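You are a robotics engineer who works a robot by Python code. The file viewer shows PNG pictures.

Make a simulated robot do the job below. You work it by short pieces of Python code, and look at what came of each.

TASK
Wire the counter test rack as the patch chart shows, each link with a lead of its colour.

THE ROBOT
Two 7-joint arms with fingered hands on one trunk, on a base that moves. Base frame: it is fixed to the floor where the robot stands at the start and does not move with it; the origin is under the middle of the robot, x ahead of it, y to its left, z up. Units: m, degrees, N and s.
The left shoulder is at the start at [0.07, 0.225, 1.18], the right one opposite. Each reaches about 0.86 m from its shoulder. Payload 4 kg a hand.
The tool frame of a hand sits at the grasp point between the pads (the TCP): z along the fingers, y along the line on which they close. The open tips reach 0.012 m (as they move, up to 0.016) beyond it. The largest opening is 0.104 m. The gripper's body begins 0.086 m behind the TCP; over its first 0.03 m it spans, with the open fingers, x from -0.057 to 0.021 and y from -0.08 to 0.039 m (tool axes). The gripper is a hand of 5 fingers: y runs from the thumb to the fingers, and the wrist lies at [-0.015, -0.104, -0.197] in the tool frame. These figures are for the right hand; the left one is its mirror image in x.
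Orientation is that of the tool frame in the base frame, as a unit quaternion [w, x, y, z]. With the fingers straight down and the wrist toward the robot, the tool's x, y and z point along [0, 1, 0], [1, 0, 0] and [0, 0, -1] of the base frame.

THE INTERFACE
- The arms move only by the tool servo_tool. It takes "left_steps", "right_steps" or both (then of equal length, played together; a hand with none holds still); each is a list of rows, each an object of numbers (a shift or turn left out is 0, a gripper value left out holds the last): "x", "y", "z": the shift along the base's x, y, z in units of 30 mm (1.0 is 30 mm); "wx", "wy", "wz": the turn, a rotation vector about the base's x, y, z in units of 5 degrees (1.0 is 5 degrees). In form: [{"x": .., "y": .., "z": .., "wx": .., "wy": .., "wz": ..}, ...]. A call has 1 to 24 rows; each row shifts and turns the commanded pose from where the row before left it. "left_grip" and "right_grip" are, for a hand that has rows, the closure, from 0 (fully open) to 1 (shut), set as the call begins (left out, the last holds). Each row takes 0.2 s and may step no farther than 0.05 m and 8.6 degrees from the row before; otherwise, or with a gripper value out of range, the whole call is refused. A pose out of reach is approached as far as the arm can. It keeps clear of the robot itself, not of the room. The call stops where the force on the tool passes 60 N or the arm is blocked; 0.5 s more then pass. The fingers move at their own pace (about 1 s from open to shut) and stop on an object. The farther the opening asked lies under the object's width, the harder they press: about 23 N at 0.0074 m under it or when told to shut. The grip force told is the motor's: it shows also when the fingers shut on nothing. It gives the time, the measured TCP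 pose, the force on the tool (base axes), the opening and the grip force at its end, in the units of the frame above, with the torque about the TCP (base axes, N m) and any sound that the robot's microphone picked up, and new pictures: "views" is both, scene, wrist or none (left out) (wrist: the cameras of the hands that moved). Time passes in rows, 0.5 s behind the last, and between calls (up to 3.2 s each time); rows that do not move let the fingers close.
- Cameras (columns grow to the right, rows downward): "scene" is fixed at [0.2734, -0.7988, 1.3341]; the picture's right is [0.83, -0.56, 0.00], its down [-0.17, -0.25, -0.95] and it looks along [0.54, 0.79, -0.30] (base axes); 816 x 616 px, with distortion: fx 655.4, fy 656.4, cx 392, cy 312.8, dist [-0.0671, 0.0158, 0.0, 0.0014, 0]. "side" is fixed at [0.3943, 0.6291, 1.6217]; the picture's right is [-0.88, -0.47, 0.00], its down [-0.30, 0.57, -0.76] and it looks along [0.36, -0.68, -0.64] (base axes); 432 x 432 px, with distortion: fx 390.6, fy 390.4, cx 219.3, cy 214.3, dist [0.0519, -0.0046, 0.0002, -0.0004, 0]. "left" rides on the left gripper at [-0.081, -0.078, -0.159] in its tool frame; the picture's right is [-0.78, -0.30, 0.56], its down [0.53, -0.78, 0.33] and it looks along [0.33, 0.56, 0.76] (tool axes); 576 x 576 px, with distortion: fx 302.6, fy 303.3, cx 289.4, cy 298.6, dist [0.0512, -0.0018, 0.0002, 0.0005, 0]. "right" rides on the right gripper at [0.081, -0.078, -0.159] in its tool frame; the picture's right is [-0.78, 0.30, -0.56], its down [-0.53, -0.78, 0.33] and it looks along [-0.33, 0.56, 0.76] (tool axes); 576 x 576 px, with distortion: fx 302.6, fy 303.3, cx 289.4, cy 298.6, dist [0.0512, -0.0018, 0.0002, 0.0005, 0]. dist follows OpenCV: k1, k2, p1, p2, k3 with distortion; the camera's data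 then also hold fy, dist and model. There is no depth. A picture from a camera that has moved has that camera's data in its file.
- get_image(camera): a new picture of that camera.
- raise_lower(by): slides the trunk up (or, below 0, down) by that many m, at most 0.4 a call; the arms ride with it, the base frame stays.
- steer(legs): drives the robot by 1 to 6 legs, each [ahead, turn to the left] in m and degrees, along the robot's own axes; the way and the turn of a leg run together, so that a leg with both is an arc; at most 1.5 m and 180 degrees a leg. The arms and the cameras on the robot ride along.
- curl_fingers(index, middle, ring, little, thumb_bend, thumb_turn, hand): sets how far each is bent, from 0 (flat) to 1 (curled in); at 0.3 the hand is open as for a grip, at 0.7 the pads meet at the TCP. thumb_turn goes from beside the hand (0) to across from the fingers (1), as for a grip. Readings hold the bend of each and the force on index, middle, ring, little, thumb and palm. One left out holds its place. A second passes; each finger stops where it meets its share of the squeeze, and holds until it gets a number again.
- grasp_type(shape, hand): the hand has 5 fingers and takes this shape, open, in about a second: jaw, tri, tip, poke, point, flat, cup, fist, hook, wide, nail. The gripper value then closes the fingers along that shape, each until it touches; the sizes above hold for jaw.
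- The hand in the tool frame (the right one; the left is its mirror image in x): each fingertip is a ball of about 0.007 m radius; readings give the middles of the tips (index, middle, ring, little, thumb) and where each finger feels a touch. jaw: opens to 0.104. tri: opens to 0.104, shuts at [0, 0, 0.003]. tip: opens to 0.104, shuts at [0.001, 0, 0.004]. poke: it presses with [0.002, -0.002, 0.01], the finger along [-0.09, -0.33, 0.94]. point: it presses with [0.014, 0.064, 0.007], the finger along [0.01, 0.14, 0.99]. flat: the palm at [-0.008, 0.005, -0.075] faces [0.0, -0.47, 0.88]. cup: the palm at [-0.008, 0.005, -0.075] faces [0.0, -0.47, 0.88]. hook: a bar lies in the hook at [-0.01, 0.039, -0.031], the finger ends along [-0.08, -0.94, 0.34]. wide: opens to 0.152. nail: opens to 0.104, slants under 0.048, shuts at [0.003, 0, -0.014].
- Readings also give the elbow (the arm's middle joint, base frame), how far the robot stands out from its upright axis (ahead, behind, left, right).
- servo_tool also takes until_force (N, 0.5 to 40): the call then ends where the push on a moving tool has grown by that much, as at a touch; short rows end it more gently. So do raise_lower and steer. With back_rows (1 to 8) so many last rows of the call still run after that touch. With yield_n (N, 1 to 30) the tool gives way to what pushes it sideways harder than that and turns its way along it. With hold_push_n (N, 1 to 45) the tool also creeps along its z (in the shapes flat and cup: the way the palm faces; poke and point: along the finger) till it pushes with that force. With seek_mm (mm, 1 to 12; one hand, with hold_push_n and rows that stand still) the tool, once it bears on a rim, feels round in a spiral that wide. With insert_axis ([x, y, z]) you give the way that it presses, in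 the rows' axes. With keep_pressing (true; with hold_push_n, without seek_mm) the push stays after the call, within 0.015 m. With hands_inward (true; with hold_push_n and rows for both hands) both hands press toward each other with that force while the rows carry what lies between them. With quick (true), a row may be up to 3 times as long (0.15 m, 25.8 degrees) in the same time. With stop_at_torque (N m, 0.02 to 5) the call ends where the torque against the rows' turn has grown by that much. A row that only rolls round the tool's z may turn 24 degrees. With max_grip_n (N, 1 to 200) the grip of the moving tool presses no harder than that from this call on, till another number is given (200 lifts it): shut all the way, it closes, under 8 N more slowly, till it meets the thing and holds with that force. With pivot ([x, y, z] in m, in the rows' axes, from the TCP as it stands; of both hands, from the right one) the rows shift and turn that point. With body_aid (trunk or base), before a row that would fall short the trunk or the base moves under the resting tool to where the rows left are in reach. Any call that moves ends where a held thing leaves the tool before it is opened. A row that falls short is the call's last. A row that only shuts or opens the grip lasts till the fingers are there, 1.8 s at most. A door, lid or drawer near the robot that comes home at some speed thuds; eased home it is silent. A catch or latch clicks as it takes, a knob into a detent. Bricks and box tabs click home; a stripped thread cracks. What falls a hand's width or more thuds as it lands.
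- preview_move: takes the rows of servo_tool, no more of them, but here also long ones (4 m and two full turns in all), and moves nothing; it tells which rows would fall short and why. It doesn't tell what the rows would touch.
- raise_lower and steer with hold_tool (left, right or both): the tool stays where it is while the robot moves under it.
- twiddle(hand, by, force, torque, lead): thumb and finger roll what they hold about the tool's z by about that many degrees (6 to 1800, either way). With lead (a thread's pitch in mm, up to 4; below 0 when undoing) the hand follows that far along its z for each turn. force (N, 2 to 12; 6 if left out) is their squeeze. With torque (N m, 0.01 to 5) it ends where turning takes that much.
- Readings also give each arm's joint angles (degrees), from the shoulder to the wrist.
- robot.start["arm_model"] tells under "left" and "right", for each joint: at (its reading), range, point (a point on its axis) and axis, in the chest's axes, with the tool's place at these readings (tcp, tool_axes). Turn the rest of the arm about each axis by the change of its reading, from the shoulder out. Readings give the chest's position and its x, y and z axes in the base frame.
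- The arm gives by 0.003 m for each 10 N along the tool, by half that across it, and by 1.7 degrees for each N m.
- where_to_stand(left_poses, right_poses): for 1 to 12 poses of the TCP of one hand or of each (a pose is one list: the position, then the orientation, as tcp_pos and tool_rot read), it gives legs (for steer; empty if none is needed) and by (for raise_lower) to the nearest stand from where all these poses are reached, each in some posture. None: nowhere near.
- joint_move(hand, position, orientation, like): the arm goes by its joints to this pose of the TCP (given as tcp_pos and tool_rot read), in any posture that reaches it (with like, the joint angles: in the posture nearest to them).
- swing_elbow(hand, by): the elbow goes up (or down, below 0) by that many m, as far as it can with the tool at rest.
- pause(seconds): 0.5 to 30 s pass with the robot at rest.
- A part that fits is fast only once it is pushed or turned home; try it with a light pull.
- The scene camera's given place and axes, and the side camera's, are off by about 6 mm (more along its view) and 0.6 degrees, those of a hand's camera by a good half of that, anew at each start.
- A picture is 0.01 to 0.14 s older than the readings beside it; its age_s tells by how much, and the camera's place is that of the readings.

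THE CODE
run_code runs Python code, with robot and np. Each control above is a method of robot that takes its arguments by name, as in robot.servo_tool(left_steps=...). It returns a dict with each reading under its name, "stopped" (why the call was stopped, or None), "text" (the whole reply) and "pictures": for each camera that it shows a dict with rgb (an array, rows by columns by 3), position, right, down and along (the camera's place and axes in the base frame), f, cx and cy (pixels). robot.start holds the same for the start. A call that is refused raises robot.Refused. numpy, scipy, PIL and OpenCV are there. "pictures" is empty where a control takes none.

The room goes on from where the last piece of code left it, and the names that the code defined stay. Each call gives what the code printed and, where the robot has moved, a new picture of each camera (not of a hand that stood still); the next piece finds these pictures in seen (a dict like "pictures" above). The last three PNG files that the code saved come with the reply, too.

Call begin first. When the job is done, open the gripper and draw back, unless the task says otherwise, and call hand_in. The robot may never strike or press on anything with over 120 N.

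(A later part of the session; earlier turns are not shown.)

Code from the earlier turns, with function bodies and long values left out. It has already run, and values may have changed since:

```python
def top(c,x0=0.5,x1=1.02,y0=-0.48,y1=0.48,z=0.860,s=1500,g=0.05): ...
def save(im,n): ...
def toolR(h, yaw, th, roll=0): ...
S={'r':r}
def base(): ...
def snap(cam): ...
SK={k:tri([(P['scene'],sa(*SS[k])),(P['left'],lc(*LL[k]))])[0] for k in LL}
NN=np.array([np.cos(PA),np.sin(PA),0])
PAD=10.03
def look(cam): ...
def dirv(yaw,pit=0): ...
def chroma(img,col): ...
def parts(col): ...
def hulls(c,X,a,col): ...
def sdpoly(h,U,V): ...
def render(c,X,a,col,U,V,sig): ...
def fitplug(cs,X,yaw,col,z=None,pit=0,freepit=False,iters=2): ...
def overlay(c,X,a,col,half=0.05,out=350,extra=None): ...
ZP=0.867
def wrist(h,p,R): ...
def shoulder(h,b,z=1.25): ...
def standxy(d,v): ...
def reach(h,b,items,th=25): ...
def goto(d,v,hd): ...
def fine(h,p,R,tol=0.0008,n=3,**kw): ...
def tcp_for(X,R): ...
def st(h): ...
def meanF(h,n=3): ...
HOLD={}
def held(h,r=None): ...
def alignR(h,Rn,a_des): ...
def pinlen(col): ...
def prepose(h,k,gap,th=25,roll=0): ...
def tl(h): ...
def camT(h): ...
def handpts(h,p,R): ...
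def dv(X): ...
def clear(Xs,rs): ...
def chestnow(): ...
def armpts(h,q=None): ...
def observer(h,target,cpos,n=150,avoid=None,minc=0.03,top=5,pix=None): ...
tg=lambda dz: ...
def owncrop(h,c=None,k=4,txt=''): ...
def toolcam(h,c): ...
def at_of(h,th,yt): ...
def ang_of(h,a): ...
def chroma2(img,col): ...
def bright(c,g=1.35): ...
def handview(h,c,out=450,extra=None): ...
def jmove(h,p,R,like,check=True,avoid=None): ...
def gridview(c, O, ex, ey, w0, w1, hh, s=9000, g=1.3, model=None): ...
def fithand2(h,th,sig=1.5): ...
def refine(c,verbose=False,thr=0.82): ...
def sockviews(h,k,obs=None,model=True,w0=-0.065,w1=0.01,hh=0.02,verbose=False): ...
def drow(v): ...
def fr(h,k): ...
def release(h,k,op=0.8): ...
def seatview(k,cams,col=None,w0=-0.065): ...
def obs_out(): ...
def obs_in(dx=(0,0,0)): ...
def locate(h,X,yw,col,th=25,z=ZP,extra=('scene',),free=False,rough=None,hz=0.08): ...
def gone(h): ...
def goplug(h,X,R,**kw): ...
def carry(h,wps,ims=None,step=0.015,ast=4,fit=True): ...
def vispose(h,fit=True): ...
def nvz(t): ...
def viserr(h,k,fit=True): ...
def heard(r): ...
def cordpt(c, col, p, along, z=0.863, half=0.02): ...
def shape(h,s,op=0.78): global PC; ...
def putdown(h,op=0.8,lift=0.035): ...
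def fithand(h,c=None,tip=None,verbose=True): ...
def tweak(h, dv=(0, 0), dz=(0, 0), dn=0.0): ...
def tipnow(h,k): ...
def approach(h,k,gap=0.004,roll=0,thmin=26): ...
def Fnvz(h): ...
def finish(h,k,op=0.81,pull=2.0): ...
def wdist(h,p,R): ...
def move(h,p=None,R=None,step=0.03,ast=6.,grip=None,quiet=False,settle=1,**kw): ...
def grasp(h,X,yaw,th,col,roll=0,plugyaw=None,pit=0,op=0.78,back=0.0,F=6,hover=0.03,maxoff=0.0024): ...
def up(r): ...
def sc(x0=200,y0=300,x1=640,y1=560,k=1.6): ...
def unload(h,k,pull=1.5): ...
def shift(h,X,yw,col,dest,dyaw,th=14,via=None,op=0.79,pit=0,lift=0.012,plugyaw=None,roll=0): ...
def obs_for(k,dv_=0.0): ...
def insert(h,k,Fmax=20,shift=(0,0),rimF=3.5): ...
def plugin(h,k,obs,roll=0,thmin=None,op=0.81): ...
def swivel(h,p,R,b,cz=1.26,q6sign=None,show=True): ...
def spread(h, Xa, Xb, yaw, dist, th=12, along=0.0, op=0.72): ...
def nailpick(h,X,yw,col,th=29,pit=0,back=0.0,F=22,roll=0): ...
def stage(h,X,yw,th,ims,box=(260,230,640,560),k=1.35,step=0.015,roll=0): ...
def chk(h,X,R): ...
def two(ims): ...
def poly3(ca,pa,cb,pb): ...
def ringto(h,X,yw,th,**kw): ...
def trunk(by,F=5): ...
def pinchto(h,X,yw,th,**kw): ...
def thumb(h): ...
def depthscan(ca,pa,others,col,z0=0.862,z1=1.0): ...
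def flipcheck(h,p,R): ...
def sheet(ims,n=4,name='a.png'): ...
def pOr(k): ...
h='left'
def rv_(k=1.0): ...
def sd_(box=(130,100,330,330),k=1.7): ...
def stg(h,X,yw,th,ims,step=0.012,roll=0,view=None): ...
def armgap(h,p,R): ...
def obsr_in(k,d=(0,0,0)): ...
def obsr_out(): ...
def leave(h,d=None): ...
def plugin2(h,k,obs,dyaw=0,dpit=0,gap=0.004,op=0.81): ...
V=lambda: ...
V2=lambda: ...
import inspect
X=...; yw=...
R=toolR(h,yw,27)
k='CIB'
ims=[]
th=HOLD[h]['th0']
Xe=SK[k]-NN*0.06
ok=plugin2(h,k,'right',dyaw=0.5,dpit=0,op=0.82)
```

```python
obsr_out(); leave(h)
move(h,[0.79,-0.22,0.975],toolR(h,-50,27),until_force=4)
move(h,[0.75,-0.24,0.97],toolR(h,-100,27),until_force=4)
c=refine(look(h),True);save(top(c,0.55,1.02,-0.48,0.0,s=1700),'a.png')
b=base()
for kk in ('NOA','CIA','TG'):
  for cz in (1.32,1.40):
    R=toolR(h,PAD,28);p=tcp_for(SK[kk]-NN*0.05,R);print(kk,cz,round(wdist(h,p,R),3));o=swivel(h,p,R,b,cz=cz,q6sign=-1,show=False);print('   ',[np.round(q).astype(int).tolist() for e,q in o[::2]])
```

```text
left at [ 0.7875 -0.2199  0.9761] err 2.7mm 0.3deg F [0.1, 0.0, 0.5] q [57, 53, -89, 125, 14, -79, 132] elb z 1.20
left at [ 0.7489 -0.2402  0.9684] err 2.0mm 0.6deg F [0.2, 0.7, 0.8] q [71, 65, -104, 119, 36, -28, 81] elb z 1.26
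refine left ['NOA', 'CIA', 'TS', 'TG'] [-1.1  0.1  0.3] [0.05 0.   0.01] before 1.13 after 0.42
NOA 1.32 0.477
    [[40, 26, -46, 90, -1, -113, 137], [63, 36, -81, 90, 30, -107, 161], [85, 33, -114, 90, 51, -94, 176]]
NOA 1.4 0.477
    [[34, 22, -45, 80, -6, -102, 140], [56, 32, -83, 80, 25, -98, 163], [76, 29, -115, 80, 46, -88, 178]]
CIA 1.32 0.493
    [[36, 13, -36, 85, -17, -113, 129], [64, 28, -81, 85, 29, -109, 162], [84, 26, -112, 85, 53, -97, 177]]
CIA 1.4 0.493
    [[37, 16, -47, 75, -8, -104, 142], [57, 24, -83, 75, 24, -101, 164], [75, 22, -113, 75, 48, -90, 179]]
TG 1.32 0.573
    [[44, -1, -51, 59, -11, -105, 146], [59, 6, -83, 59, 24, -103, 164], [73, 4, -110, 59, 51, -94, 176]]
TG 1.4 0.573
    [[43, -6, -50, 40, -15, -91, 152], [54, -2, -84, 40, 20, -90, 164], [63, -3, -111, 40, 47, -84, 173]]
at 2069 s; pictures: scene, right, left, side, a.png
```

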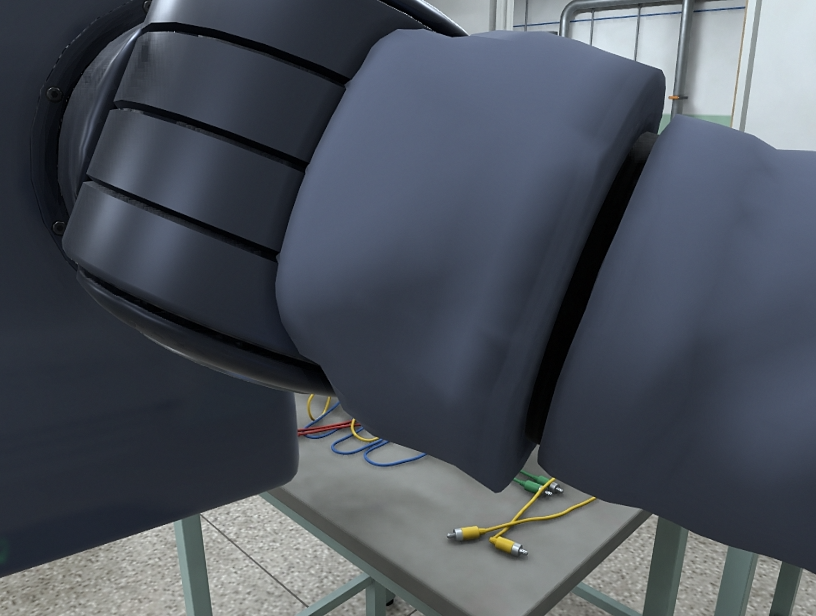

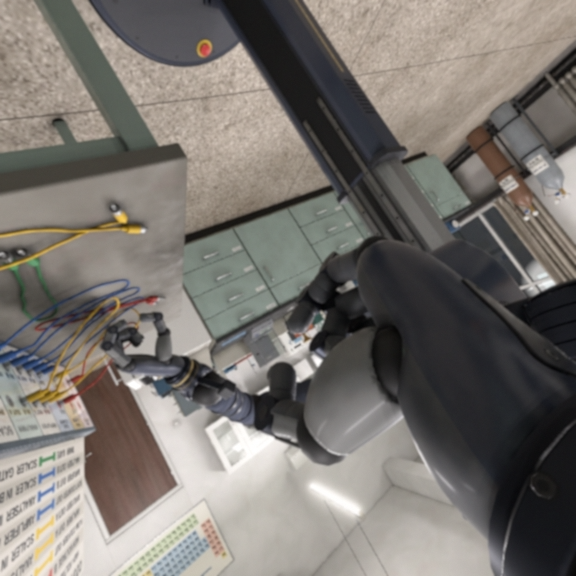

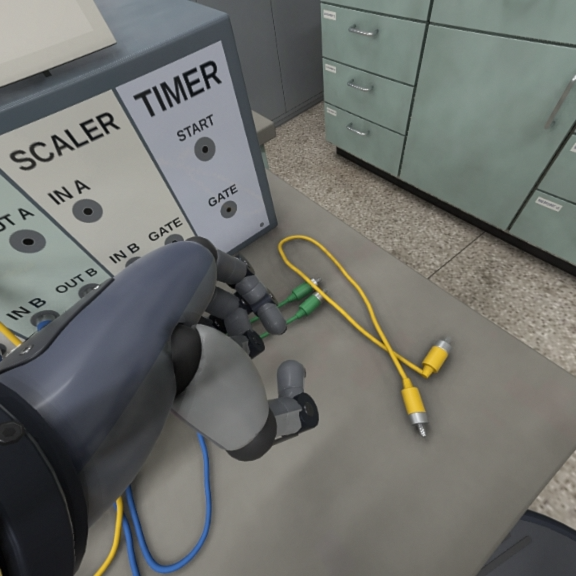

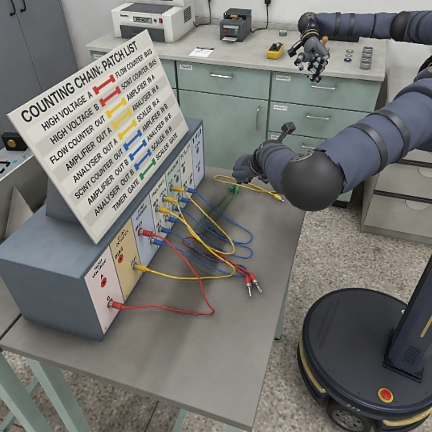

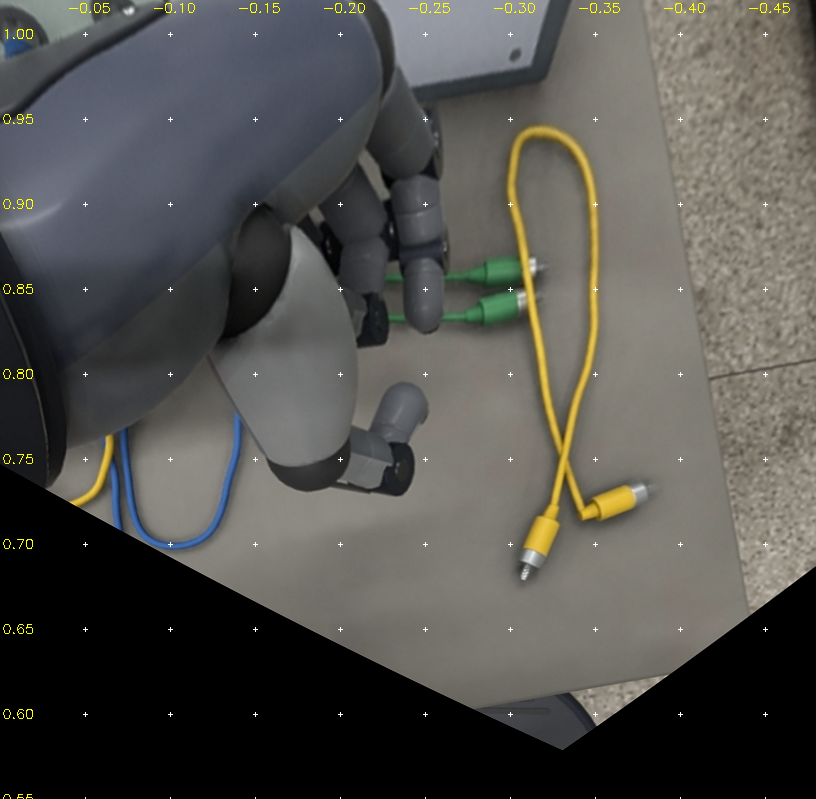

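```python
XA,ywA,_,e=fitplug([c],[0.704,-0.317,ZP],160,'yellow',z=ZP);print(XA,ywA,e)
XB,ywB,_,e=fitplug([c],[0.724,-0.361,ZP],-70,'yellow',z=ZP);print(XB,ywB,e)
for Xq,yaw,th in ((XA,-200,22),(XA,-160,22),(XA+[0,0.07,0.01],-160,22),(XA+[0,0.07,0.01],-130,22),(XA,-20,10)):
    R=toolR(h,yaw,th);p=tcp_for(np.array(Xq),R);o=swivel(h,p,R,b,cz=1.32,q6sign=-1,show=False);print(yaw,th,round(wdist(h,p,R),3),[(round(e,2),np.round(q).astype(int).tolist()) for e,q in o[::2]])
```

```text
[ 0.704  -0.3158  0.867 ] 158.24807983050007 0.08510500498981516
[ 0.7227 -0.3556  0.867 ] -69.89582384371812 0.25964518436906164
-200 22 0.549 [(np.float64(1.12), [49, 24, -74, 68, 99, -80, -68]), (np.float64(1.26), [82, 15, -138, 68, 161, -54, -92]), (np.float64(1.27), [84, 12, -144, 68, 169, -53, -97])]
-160 22 0.485 [(np.float64(1.09), [33, 36, -58, 88, 86, -59, -33]), (np.float64(1.28), [86, 27, -142, 88, -179, -20, -85]), (np.float64(1.29), [87, 26, -145, 88, -171, -20, -91])]
-160 22 0.482 [(np.float64(1.1), [28, 42, -49, 89, 90, -65, -41]), (np.float64(1.29), [87, 38, -141, 89, 172, -27, -84]), (np.float64(1.29), [87, 37, -142, 89, 173, -27, -85])]
-130 22 0.428 [(np.float64(1.14), [27, 54, -61, 103, 75, -36, -1]), (np.float64(1.27), [81, 49, -134, 103, 53, -1, 48]), (np.float64(1.27), [82, 49, -135, 103, -1, -1, 103])]
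-20 10 0.443 [(np.float64(1.0), [12, 6, -51, 99, -25, -112, 116]), (np.float64(1.11), [51, 17, -98, 99, 28, -111, 161]), (np.float64(1.19), [68, 11, -118, 99, 47, -100, 176])]
at 2069 s; pictures: none, as the robot has not moved
```

```python
def elb(h,z):
    e=S['r'][h+'_elbow'][2]
    if abs(z-e)>0.015: up(robot.swing_elbow(hand=h,by=float(z-e)))
    print('elbow',S['r'][h+'_elbow'],np.round(S['r'][h+'_joint angles']).astype(int).tolist())
shape(h,'tip');elb(h,1.16)
move(h,[0.74,-0.27,0.955],toolR(h,-130,24));elb(h,1.15)
move(h,[0.75,-0.30,0.955],toolR(h,-165,22));elb(h,1.14)
X,yw,pt,ims=locate(h,XA,ywA-360,'yellow',th=22,extra=());sheet(ims,2);print(S['r'][h+'_joint angles'],S['r'][h+'_elbow'])
```

```text
elbow [0.4532, 0.1066, 1.1635] [26, 60, -49, 119, 48, -44, 52]
left at [ 0.7411 -0.2705  0.9527] err 2.6mm 0.3deg F [0.5, 0.3, 0.7] q [37, 54, -58, 108, 79, -46, 6] elb z 1.16
elbow [0.4982, 0.0858, 1.1572] [37, 54, -58, 108, 79, -46, 6]
left at [ 0.7488 -0.298   0.9554] err 2.4mm 0.3deg F [1.0, 0.0, 0.2] q [48, 39, -60, 89, 96, -69, -32] elb z 1.15
elbow [0.567, 0.0209, 1.1476] [48, 39, -60, 89, 96, -69, -32]
plug [ 0.704  -0.3165  0.867 ] yaw -201.0 pit -0.0 rms 0.10 d 0.262 v -0.261
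[57.1, 19.8, -66.2, 66.1, 99.4, -92.3, -63.4] [0.6327, -0.0808, 1.1547]
at 2079 s; pictures: scene, left, side, a.png
```

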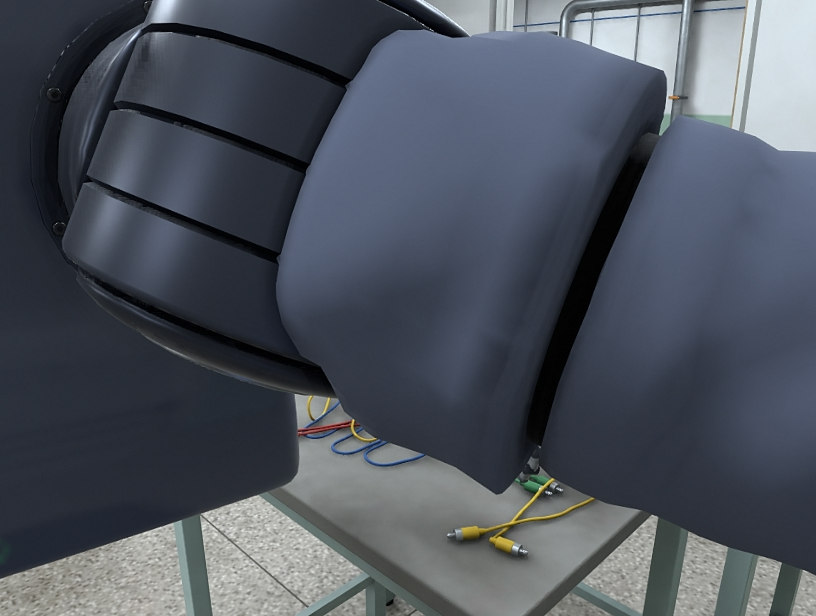

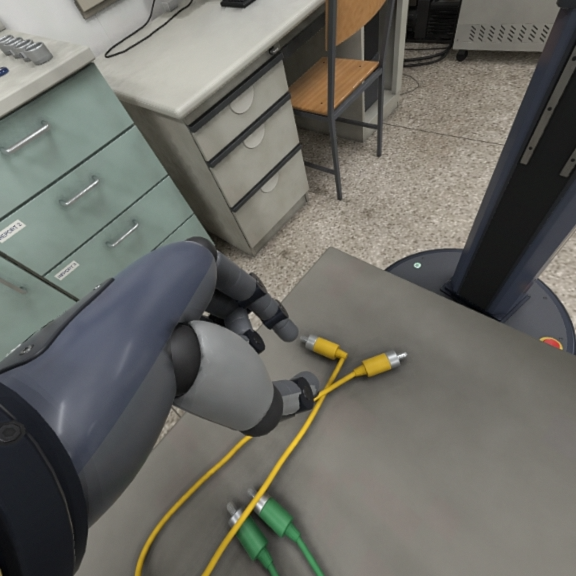

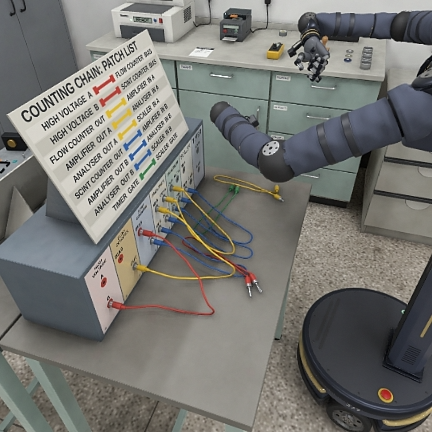

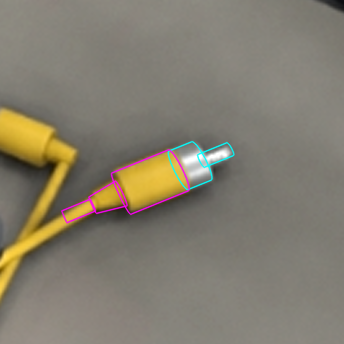

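```python
res=shift(h,X,yw,'yellow',[0.728,-0.25],-218,th=16,lift=0.012);print(res)
if res is not None:
    shape(h,'nail')
    X,yw,pt,ims=locate(h,[res[0][0],res[0][1],ZP],-218,'yellow',th=25,extra=(),rough=-205);sheet(ims,2);print(S['r'][h+'_joint angles'],S['r'][h+'_elbow'])
```

```text
pinch-aim mm [1.4 1.5 2. ]
t 2086.4 gap 19.9 gF 0.0 ff [0.0, 0.0, 0.0, 0.1, 3.4] F [0.02, -0.02, 3.42] tips [-0.2, 17.6, 3.8] [-1.1, -17.9, 2.9] touch ['--', [4.6, -20.3, 11.9]]
t 2088.3 gap 8.2 gF 6.3 ff [5.4, 0.0, 0.1, 0.0, 8.1] F [0.33, 0.98, 3.68] tips [-1.1, 10.7, 4.5] [-0.7, -12.1, 2.8] touch [[-0.3, 6.9, 3.5], [0.4, -8.9, 7.1]]
th 16.2 off 1.8
   at [ 0.703 -0.317  0.877] F [ 0.5 -0.3 -1.1] gF 3.3 gap 0.0067 q [47, 28, -68, 79, 94, -80, -65]
   at [ 0.73  -0.25   0.879] F [-0.2  0.2  0.1] gF 3.4 gap 0.0064 q [51, 28, -69, 69, 96, -93, -87]
(array([ 0.7279, -0.25  ,  0.8675]), np.float64(141.63541703618338))
plug [ 0.7263 -0.2494  0.867 ] yaw -220.2 pit -0.0 rms 0.08 d 0.228 v -0.199
[58.2, 20.0, -66.0, 53.6, 99.2, -99.8, -75.4] [0.6358, -0.0775, 1.1622]
at 2100 s; pictures: scene, left, side, a.png
```

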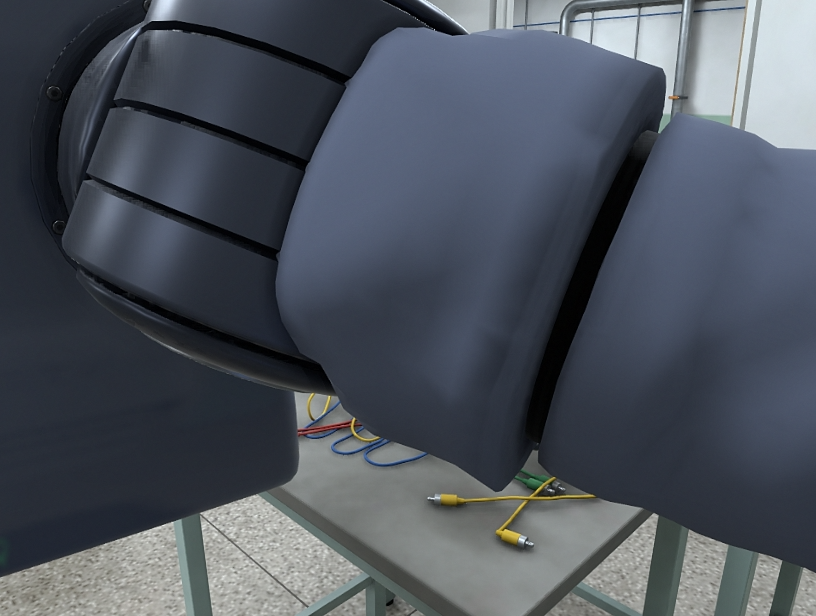

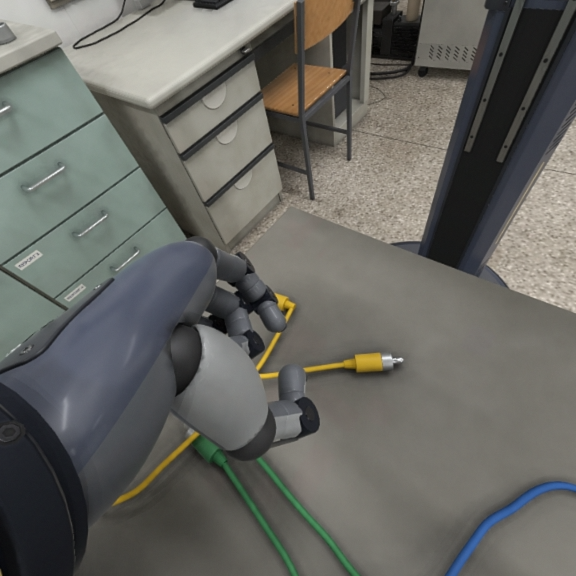

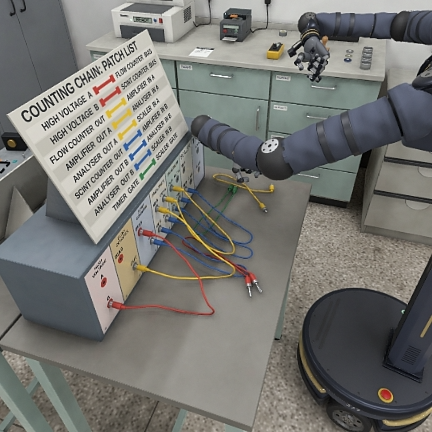

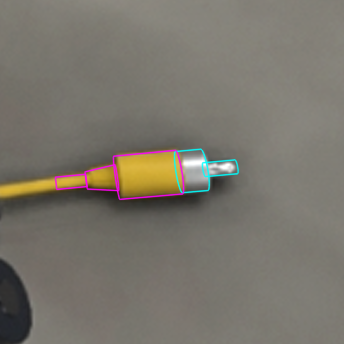

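```python
R=toolR(h,yw,27);p=tcp_for(X,R);A,rr=handpts(h,p,R);print(np.round(clear(A,rr),3),np.round(A[-2],3),armgap(h,p,R),wdist(h,p,R))
if clear(A,rr)[-3:].min()>0.02:
    ok=nailpick(h,X,yw,'yellow',th=27);print(ok)
    if ok: sheet([owncrop(h,snap(h))],1)
```

```text
[-0.01  -0.01   0.016  0.003 -0.001 -0.001  0.058  0.033  0.021  0.048  0.057  0.035  0.145] [ 0.869 -0.234  1.022] (True, 0.335, -0.01, [52, 19, -73, 52, 93, -100, -90]) 0.5924115740971156
pinch-aim mm [0.  0.3 1. ]
t 2106.9 gap 23.4 gF 0.1 ff [0.2, 0.2, 0.0, 0.1, 2.7] F [0.07, -0.57, 2.72] tips [-2.6, 19.0, -14.2] [-2.4, -19.3, -15.0] touch [[3.1, 22.4, -8.0], [1.8, -21.0, -7.7]]
t 2108.6 gap 8.9 gF 5.8 ff [7.3, 0.0, 0.0, 0.0, 5.5] F [-0.08, -0.39, 2.47] tips [-4.3, 10.4, -14.1] [-2.7, -14.1, -16.2] touch [[-1.9, 8.5, -12.0], [-1.8, -7.7, -14.3]]
th 27.1 off 0.6
   at [ 0.726 -0.252  0.881] F [ 0.  -1.  -0.3] gF 3.3 gap 0.0084 q [53, 20, -72, 55, 95, -101, -88]
t 2110.6 gap 7.9 gF 10.2 ff [8.8, 0.1, 0.1, 0.0, 8.9] F [0.09, -0.15, 0.05] tips [-2.3, 9.9, -13.6] [-2.4, -12.9, -14.5] touch [[-3.3, 6.0, -13.0], [-1.6, -9.0, -13.2]]
True
at 2111 s; pictures: scene, left, side, a.png
```

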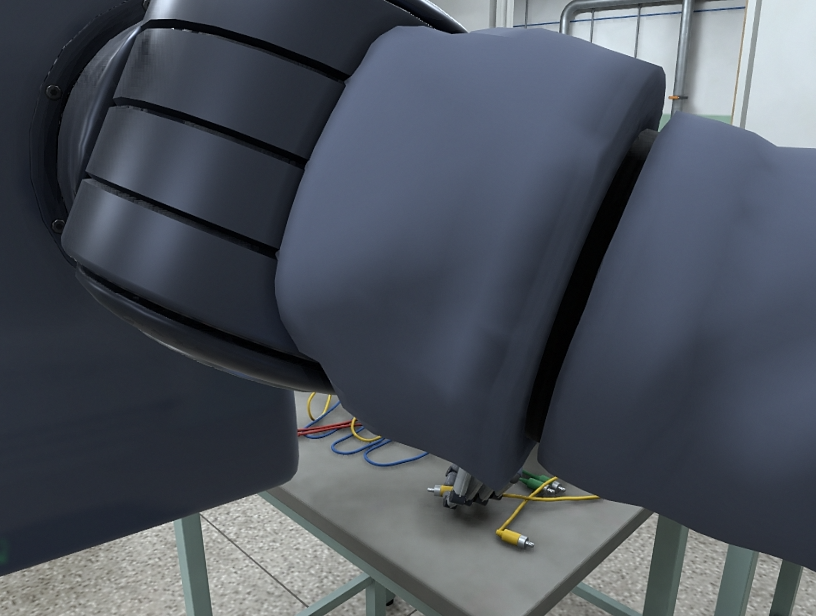

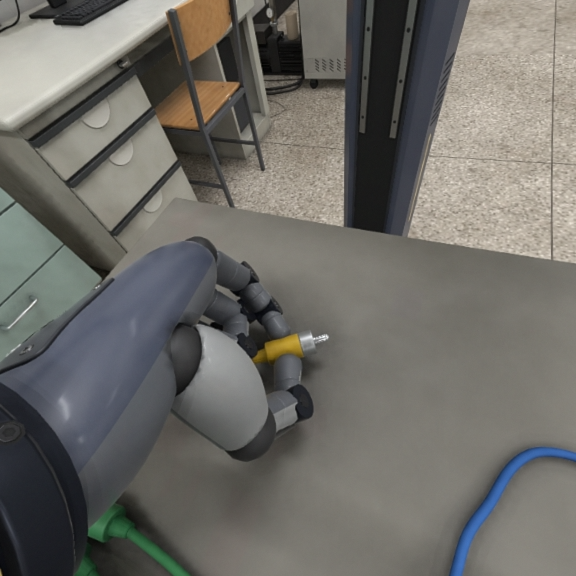

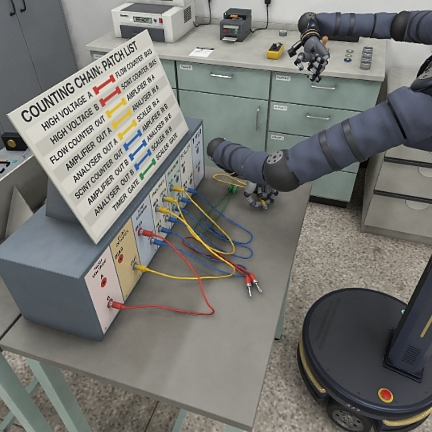

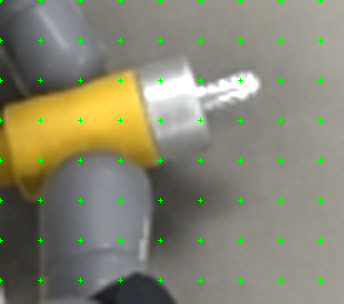

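```python
ims=[];th=HOLD[h]['th0']
ok=stg(h,[0.735,-0.26,0.905],-190,th,ims)
if ok: trunk(0.08);ims.append(sc()) if False else None
ok=ok and stg(h,[0.76,-0.27,1.0],-160,th,ims)
print(S['r'][h+'_elbow'],S['r']['chest position']);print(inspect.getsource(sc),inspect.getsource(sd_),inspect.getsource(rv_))
```

```text
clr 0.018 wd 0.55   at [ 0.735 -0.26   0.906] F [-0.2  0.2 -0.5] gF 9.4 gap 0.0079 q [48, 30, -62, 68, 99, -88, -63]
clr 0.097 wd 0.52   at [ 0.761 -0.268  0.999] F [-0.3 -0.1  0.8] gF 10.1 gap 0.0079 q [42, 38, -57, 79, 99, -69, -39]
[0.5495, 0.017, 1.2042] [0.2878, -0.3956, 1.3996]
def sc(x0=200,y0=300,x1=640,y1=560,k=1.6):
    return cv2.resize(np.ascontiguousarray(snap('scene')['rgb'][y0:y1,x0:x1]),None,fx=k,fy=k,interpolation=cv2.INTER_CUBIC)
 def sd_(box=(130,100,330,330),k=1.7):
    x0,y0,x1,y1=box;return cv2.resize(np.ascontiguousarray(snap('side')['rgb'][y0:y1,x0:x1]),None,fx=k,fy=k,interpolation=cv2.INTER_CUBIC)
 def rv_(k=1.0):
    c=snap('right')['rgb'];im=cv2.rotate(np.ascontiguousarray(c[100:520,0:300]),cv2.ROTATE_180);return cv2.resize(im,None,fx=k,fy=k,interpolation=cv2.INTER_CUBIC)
at 2120 s; pictures: scene, right, left, side
```

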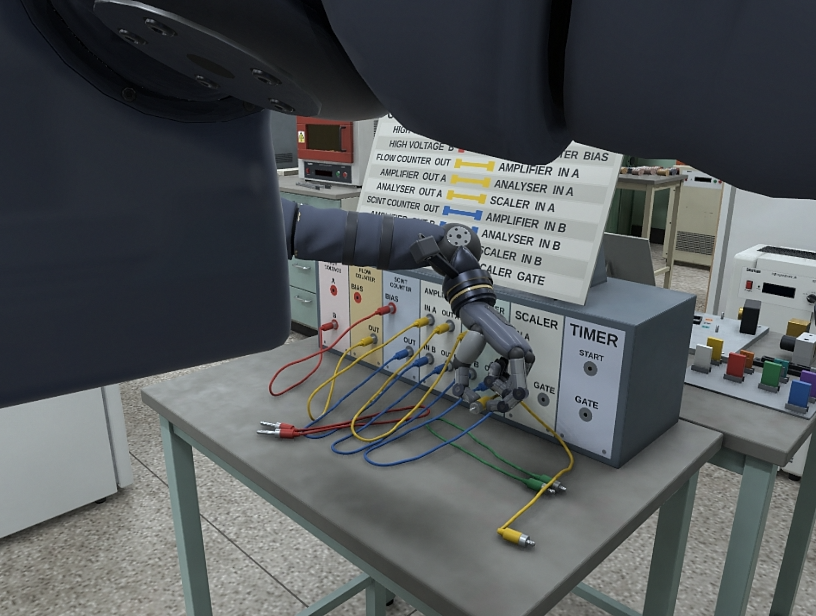

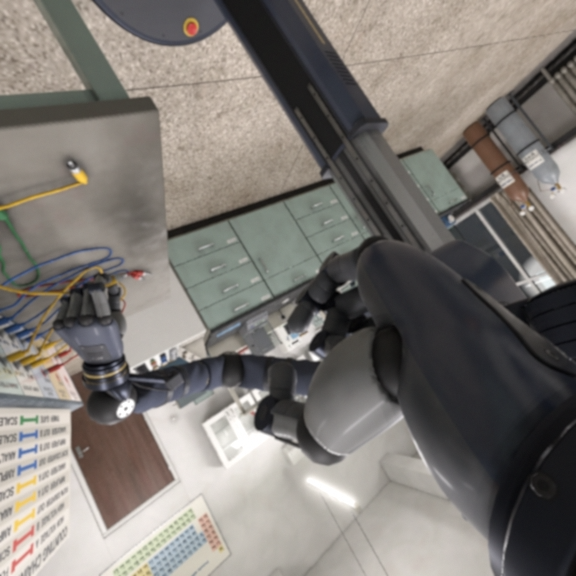

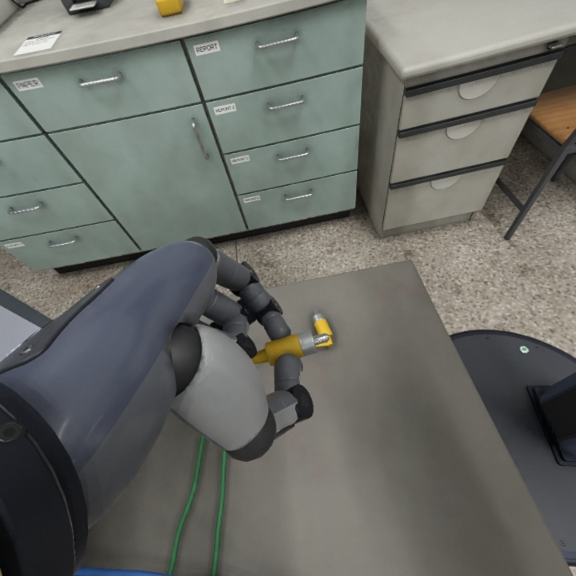

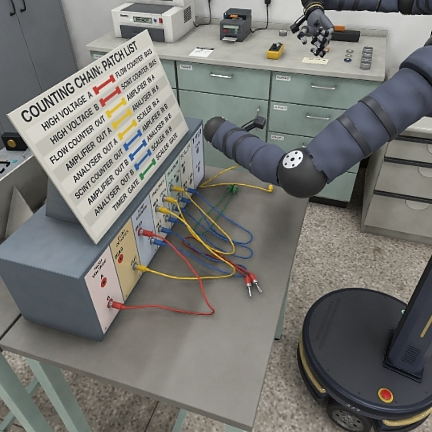

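```python
ims=[];vw=lambda:sc(330,280,680,580,1.3)
ok=stg(h,[0.80,-0.28,1.05],-130,th,ims,view=vw)
ok=ok and stg(h,[0.83,-0.27,1.07],-95,th,ims,view=vw)
ok=ok and stg(h,[0.845,-0.25,1.07],-60,th,ims,view=vw)
sheet(ims,3)
```

```text
clr 0.079 wd 0.47   at [ 0.8   -0.28   1.051] F [ 0.3  0.1 -0.1] gF 9.1 gap 0.0079 q [42, 45, -56, 94, 85, -52, -1]
clr 0.078 wd 0.41   at [ 0.828 -0.271  1.068] F [ 0.4 -0.2 -0.3] gF 10.2 gap 0.0079 q [36, 46, -52, 107, 45, -51, 55]
clr 0.076 wd 0.39   at [ 0.846 -0.249  1.071] F [-0.8 -0.4 -0.2] gF 9.7 gap 0.0079 q [29, 37, -46, 112, 13, -74, 92]
at 2127 s; pictures: scene, left, side, a.png
```

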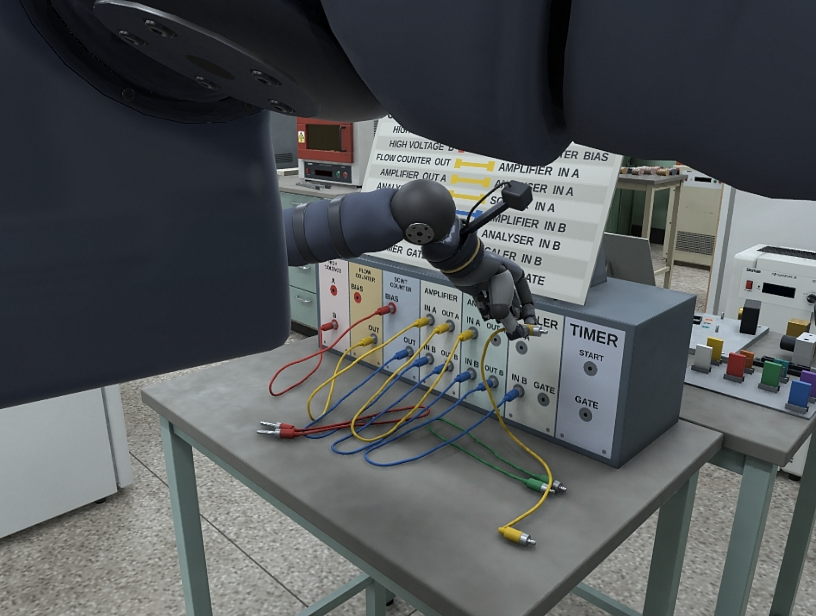

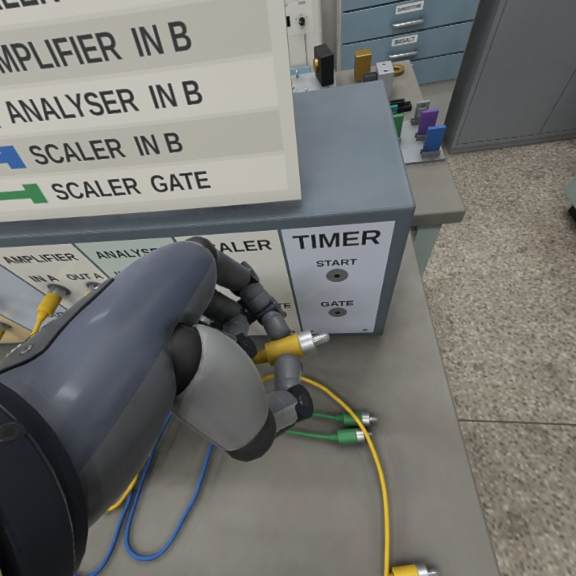

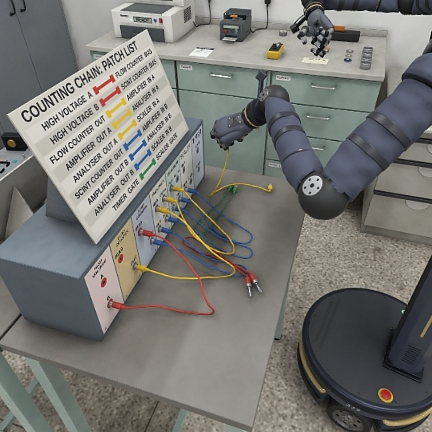

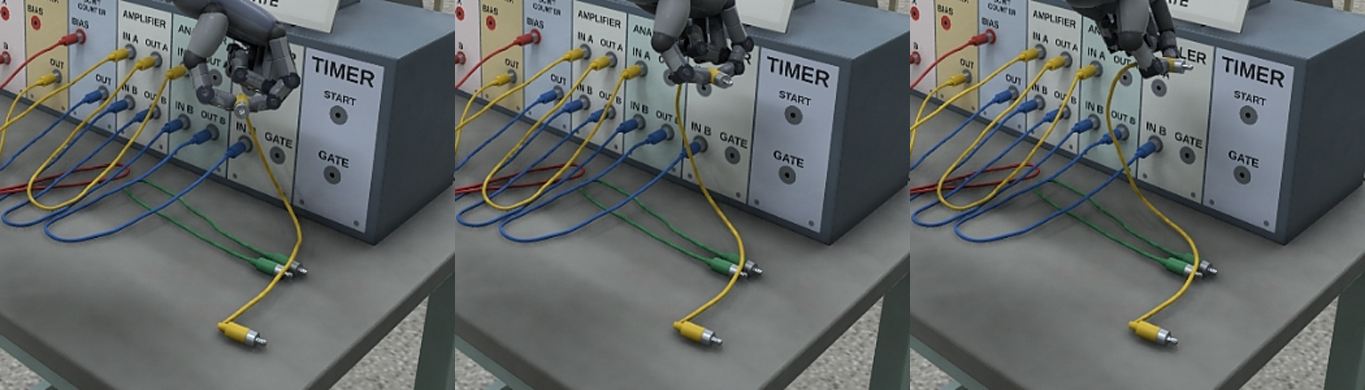

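```python
k='NOA';ims=[];Xe=SK[k]-NN*0.06
ok=stg(h,[0.855,-0.19,1.04],-25,th,ims,view=vw) and stg(h,[0.865,-0.14,1.01],-3,th,ims,view=vw) and stg(h,Xe,PAD,th,ims,view=vw)
sheet(ims,3,'b.png')
if ok and obsr_in(k): sheet(sockviews(h,k,'right',w0=-0.09),1)
```

```text
clr 0.064 wd 0.42   at [ 0.855 -0.192  1.04 ] F [ 0.4 -0.7  0.1] gF 9.4 gap 0.0079 q [25, 28, -43, 106, -5, -93, 114]
clr 0.051 wd 0.47   at [ 0.865 -0.139  1.009] F [-0.6 -0.1 -0.1] gF 10.0 gap 0.0079 q [26, 23, -39, 93, -12, -100, 126]
clr 0.044 wd 0.51   at [ 0.874 -0.114  0.994] F [ 1.2  0.2 -1. ] gF 9.8 gap 0.0079 q [29, 19, -37, 83, -14, -103, 134]
(True, 0.104, 0.111, [53, 11, -75, 46, 127, -76, 138])
model tip n,v,z mm [-30.7   0.8   0.3] yaw 0.1 pitch 0.1
at 2140 s; pictures: scene, right, left, side, b.png, a.png
```

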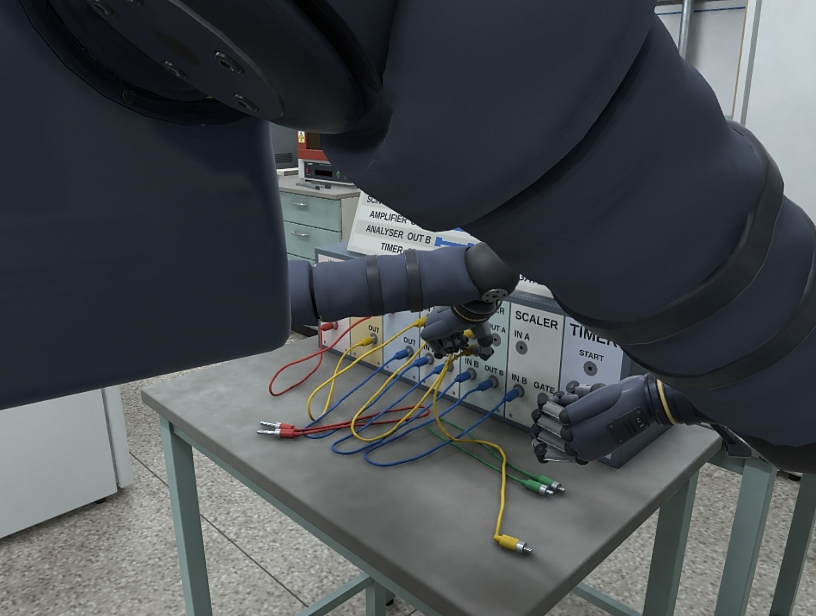

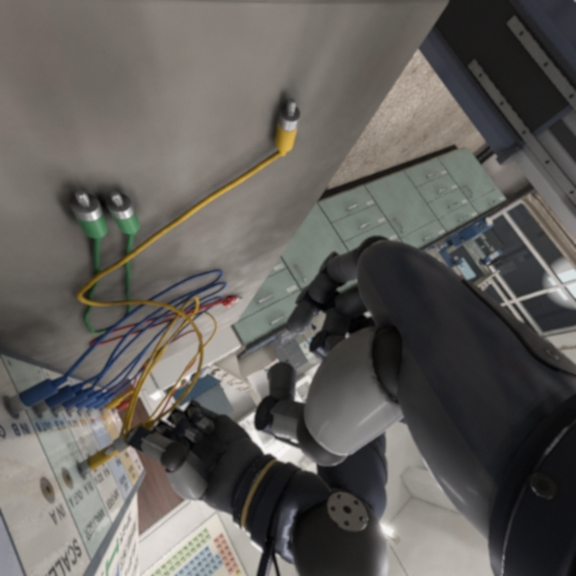

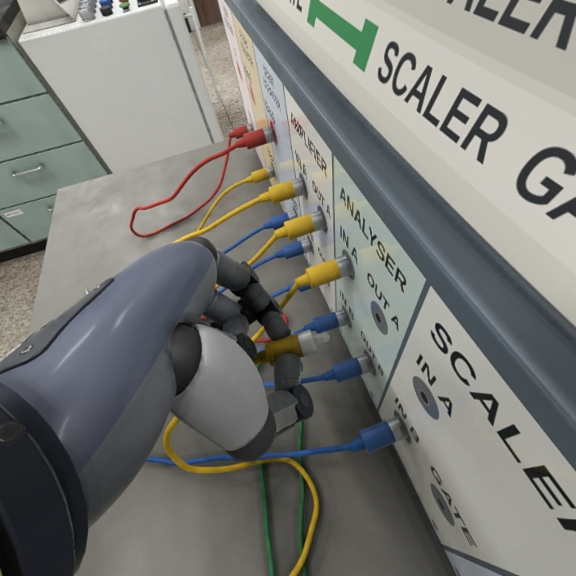

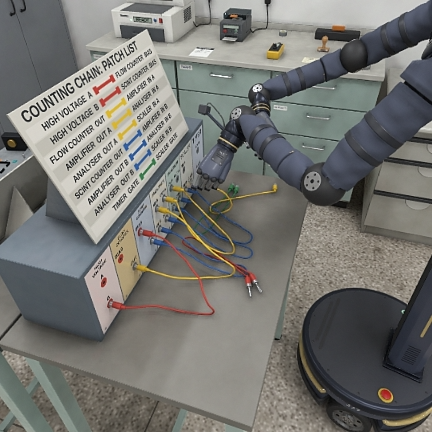

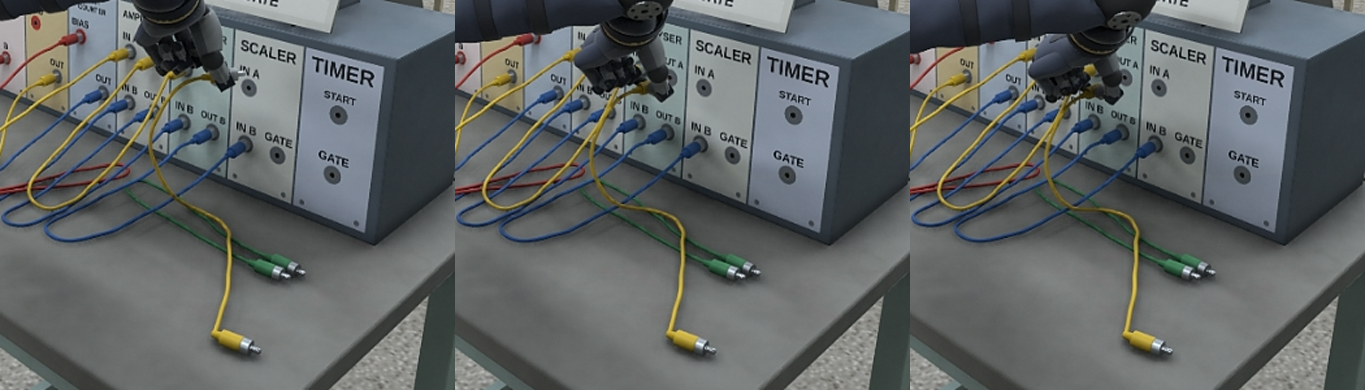

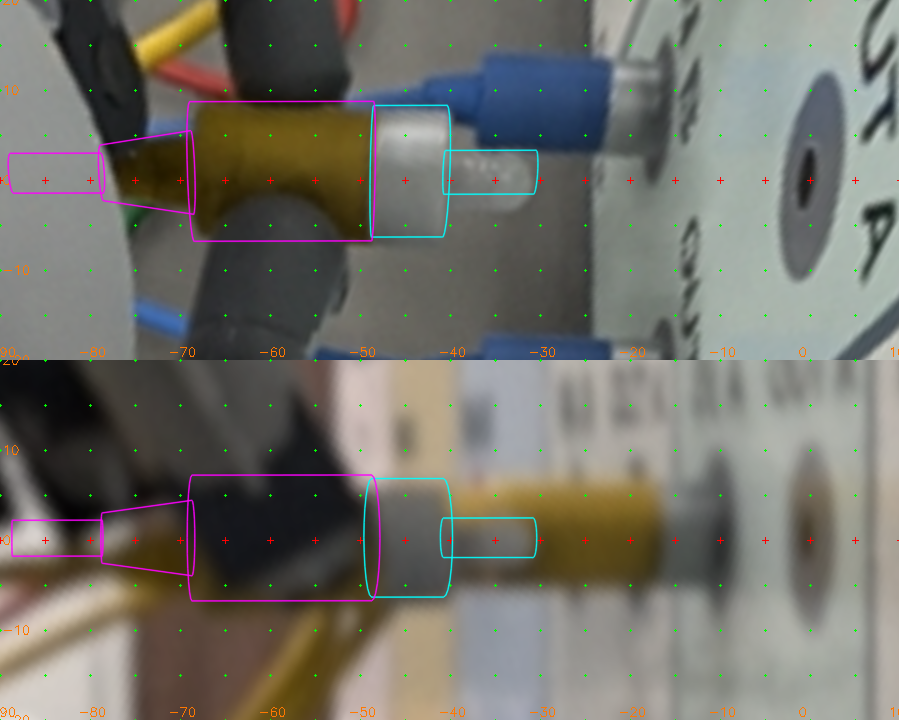

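```python
tweak(h,dv=(-1.2,0.3),dz=(-0.5,-0.6),dn=-0.2)
ok=plugin2(h,k,'right',dyaw=-0.7,dpit=0,op=0.82);print(ok)
```

```text
now th 26.9 yt -2.1 off 1.1 y -1.0
seated clearances [2, 1, 20, 40, 65, 64, 26, 74, 19, 28, 45, 95, 31]
model tip n,v,z mm [-3.1  0.7  2.6] yaw -0.9 pitch 0.1
   >> heard: snap
-3.7(1.6,-0.5)/0.0 -2.0(0.7,0.6)/-0.3 -0.8(-0.1,0.9)/0.1 0.4(0.7,-0.8)/1.2 0.8(0.7,-0.6)/1.7 1.6(1.5,0.5)/4.0 2.0(1.4,0.1)/4.9 2.6(0.5,-0.5)/6.3 3.8(-0.2,0.4)/7.5 4.7(0.3,0.7)/9.9 [8.0/8.4] [9.2/9.1] [9.6/12.1] [9.8/13.2] [9.4/14.8]
snap True F [-17.1   0.7   0.2]
tip n,v,z [ 6.5 -0.8 -0.8] F n,v,z [ 2.4 -0.5 -0.1] gF 22.8 gap 0.0066
t 2168.2 gap 18.2 gF 0.2 ff [2.9, 0.1, 0.0, 0.0, 0.1] F [0.35, -1.65, 1.08] tips [-3.6, 15.4, -13.9] [-4.0, -18.5, -14.9] touch [[0.3, 40.0, -17.0], '--']
True
at 2171 s; pictures: scene, left, side, a.png
```

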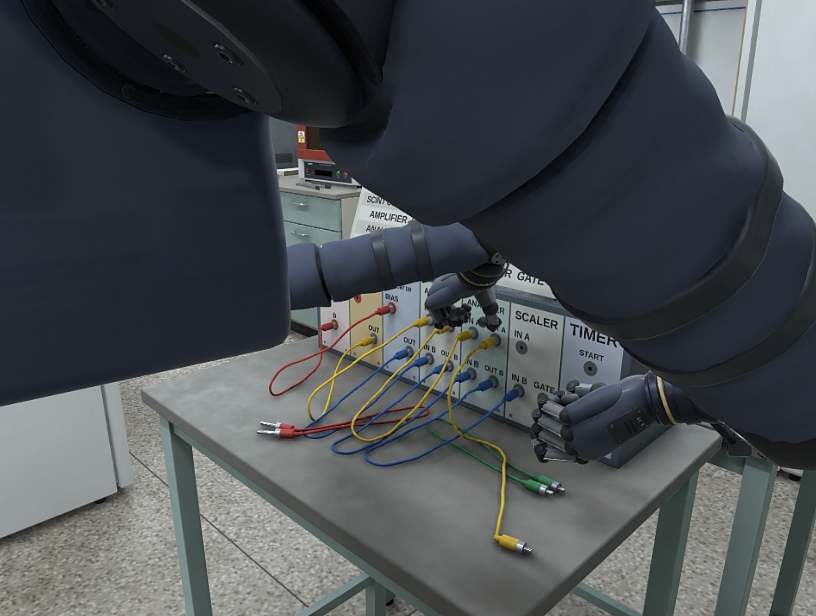

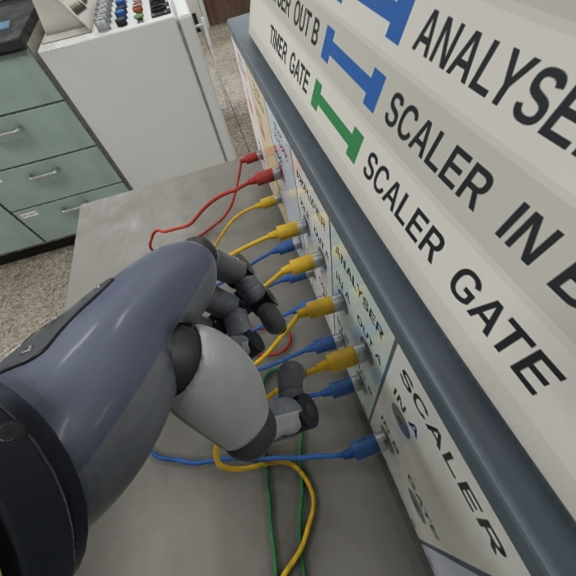

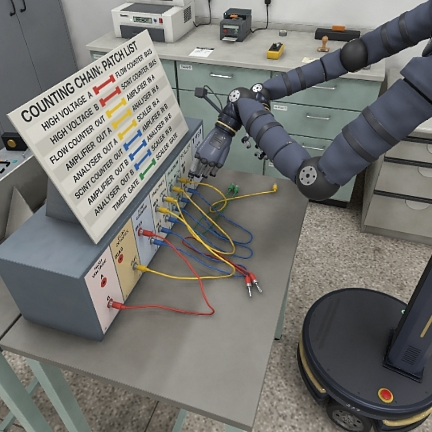

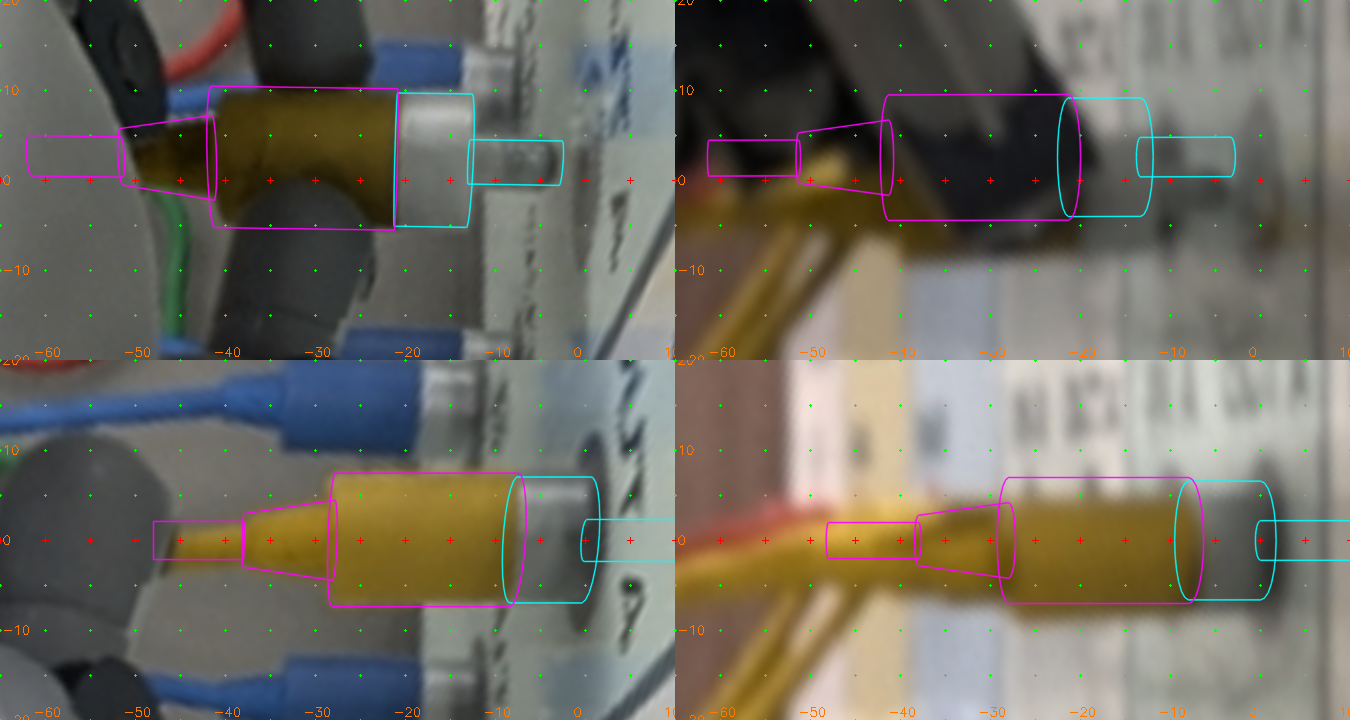

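```python
obsr_out(); leave(h)
move(h,[0.80,-0.22,1.04],toolR(h,-40,27),until_force=4)
trunk(-0.04)
X,yw,pt,ims=locate(h,[0.722,-0.354,ZP],-70,'yellow',th=27,extra=());sheet(ims,2);print(S['r'][h+'_joint angles'],S['r'][h+'_elbow'])
```

```text
left at [ 0.799  -0.2205  1.0403] err 1.2mm 0.2deg F [-0.4, -0.2, 0.2] q [17, 33, -41, 120, -4, -90, 105] elb z 1.13
plug [ 0.7302 -0.3562  0.867 ] yaw -70.0 pit 0.0 rms 0.23 d 0.243 v -0.304
[8.3, 38.7, -53.9, 123.2, -7.2, -67.0, 97.0] [0.4118, 0.0206, 1.0969]
at 2186 s; pictures: scene, right, left, side, a.png
```

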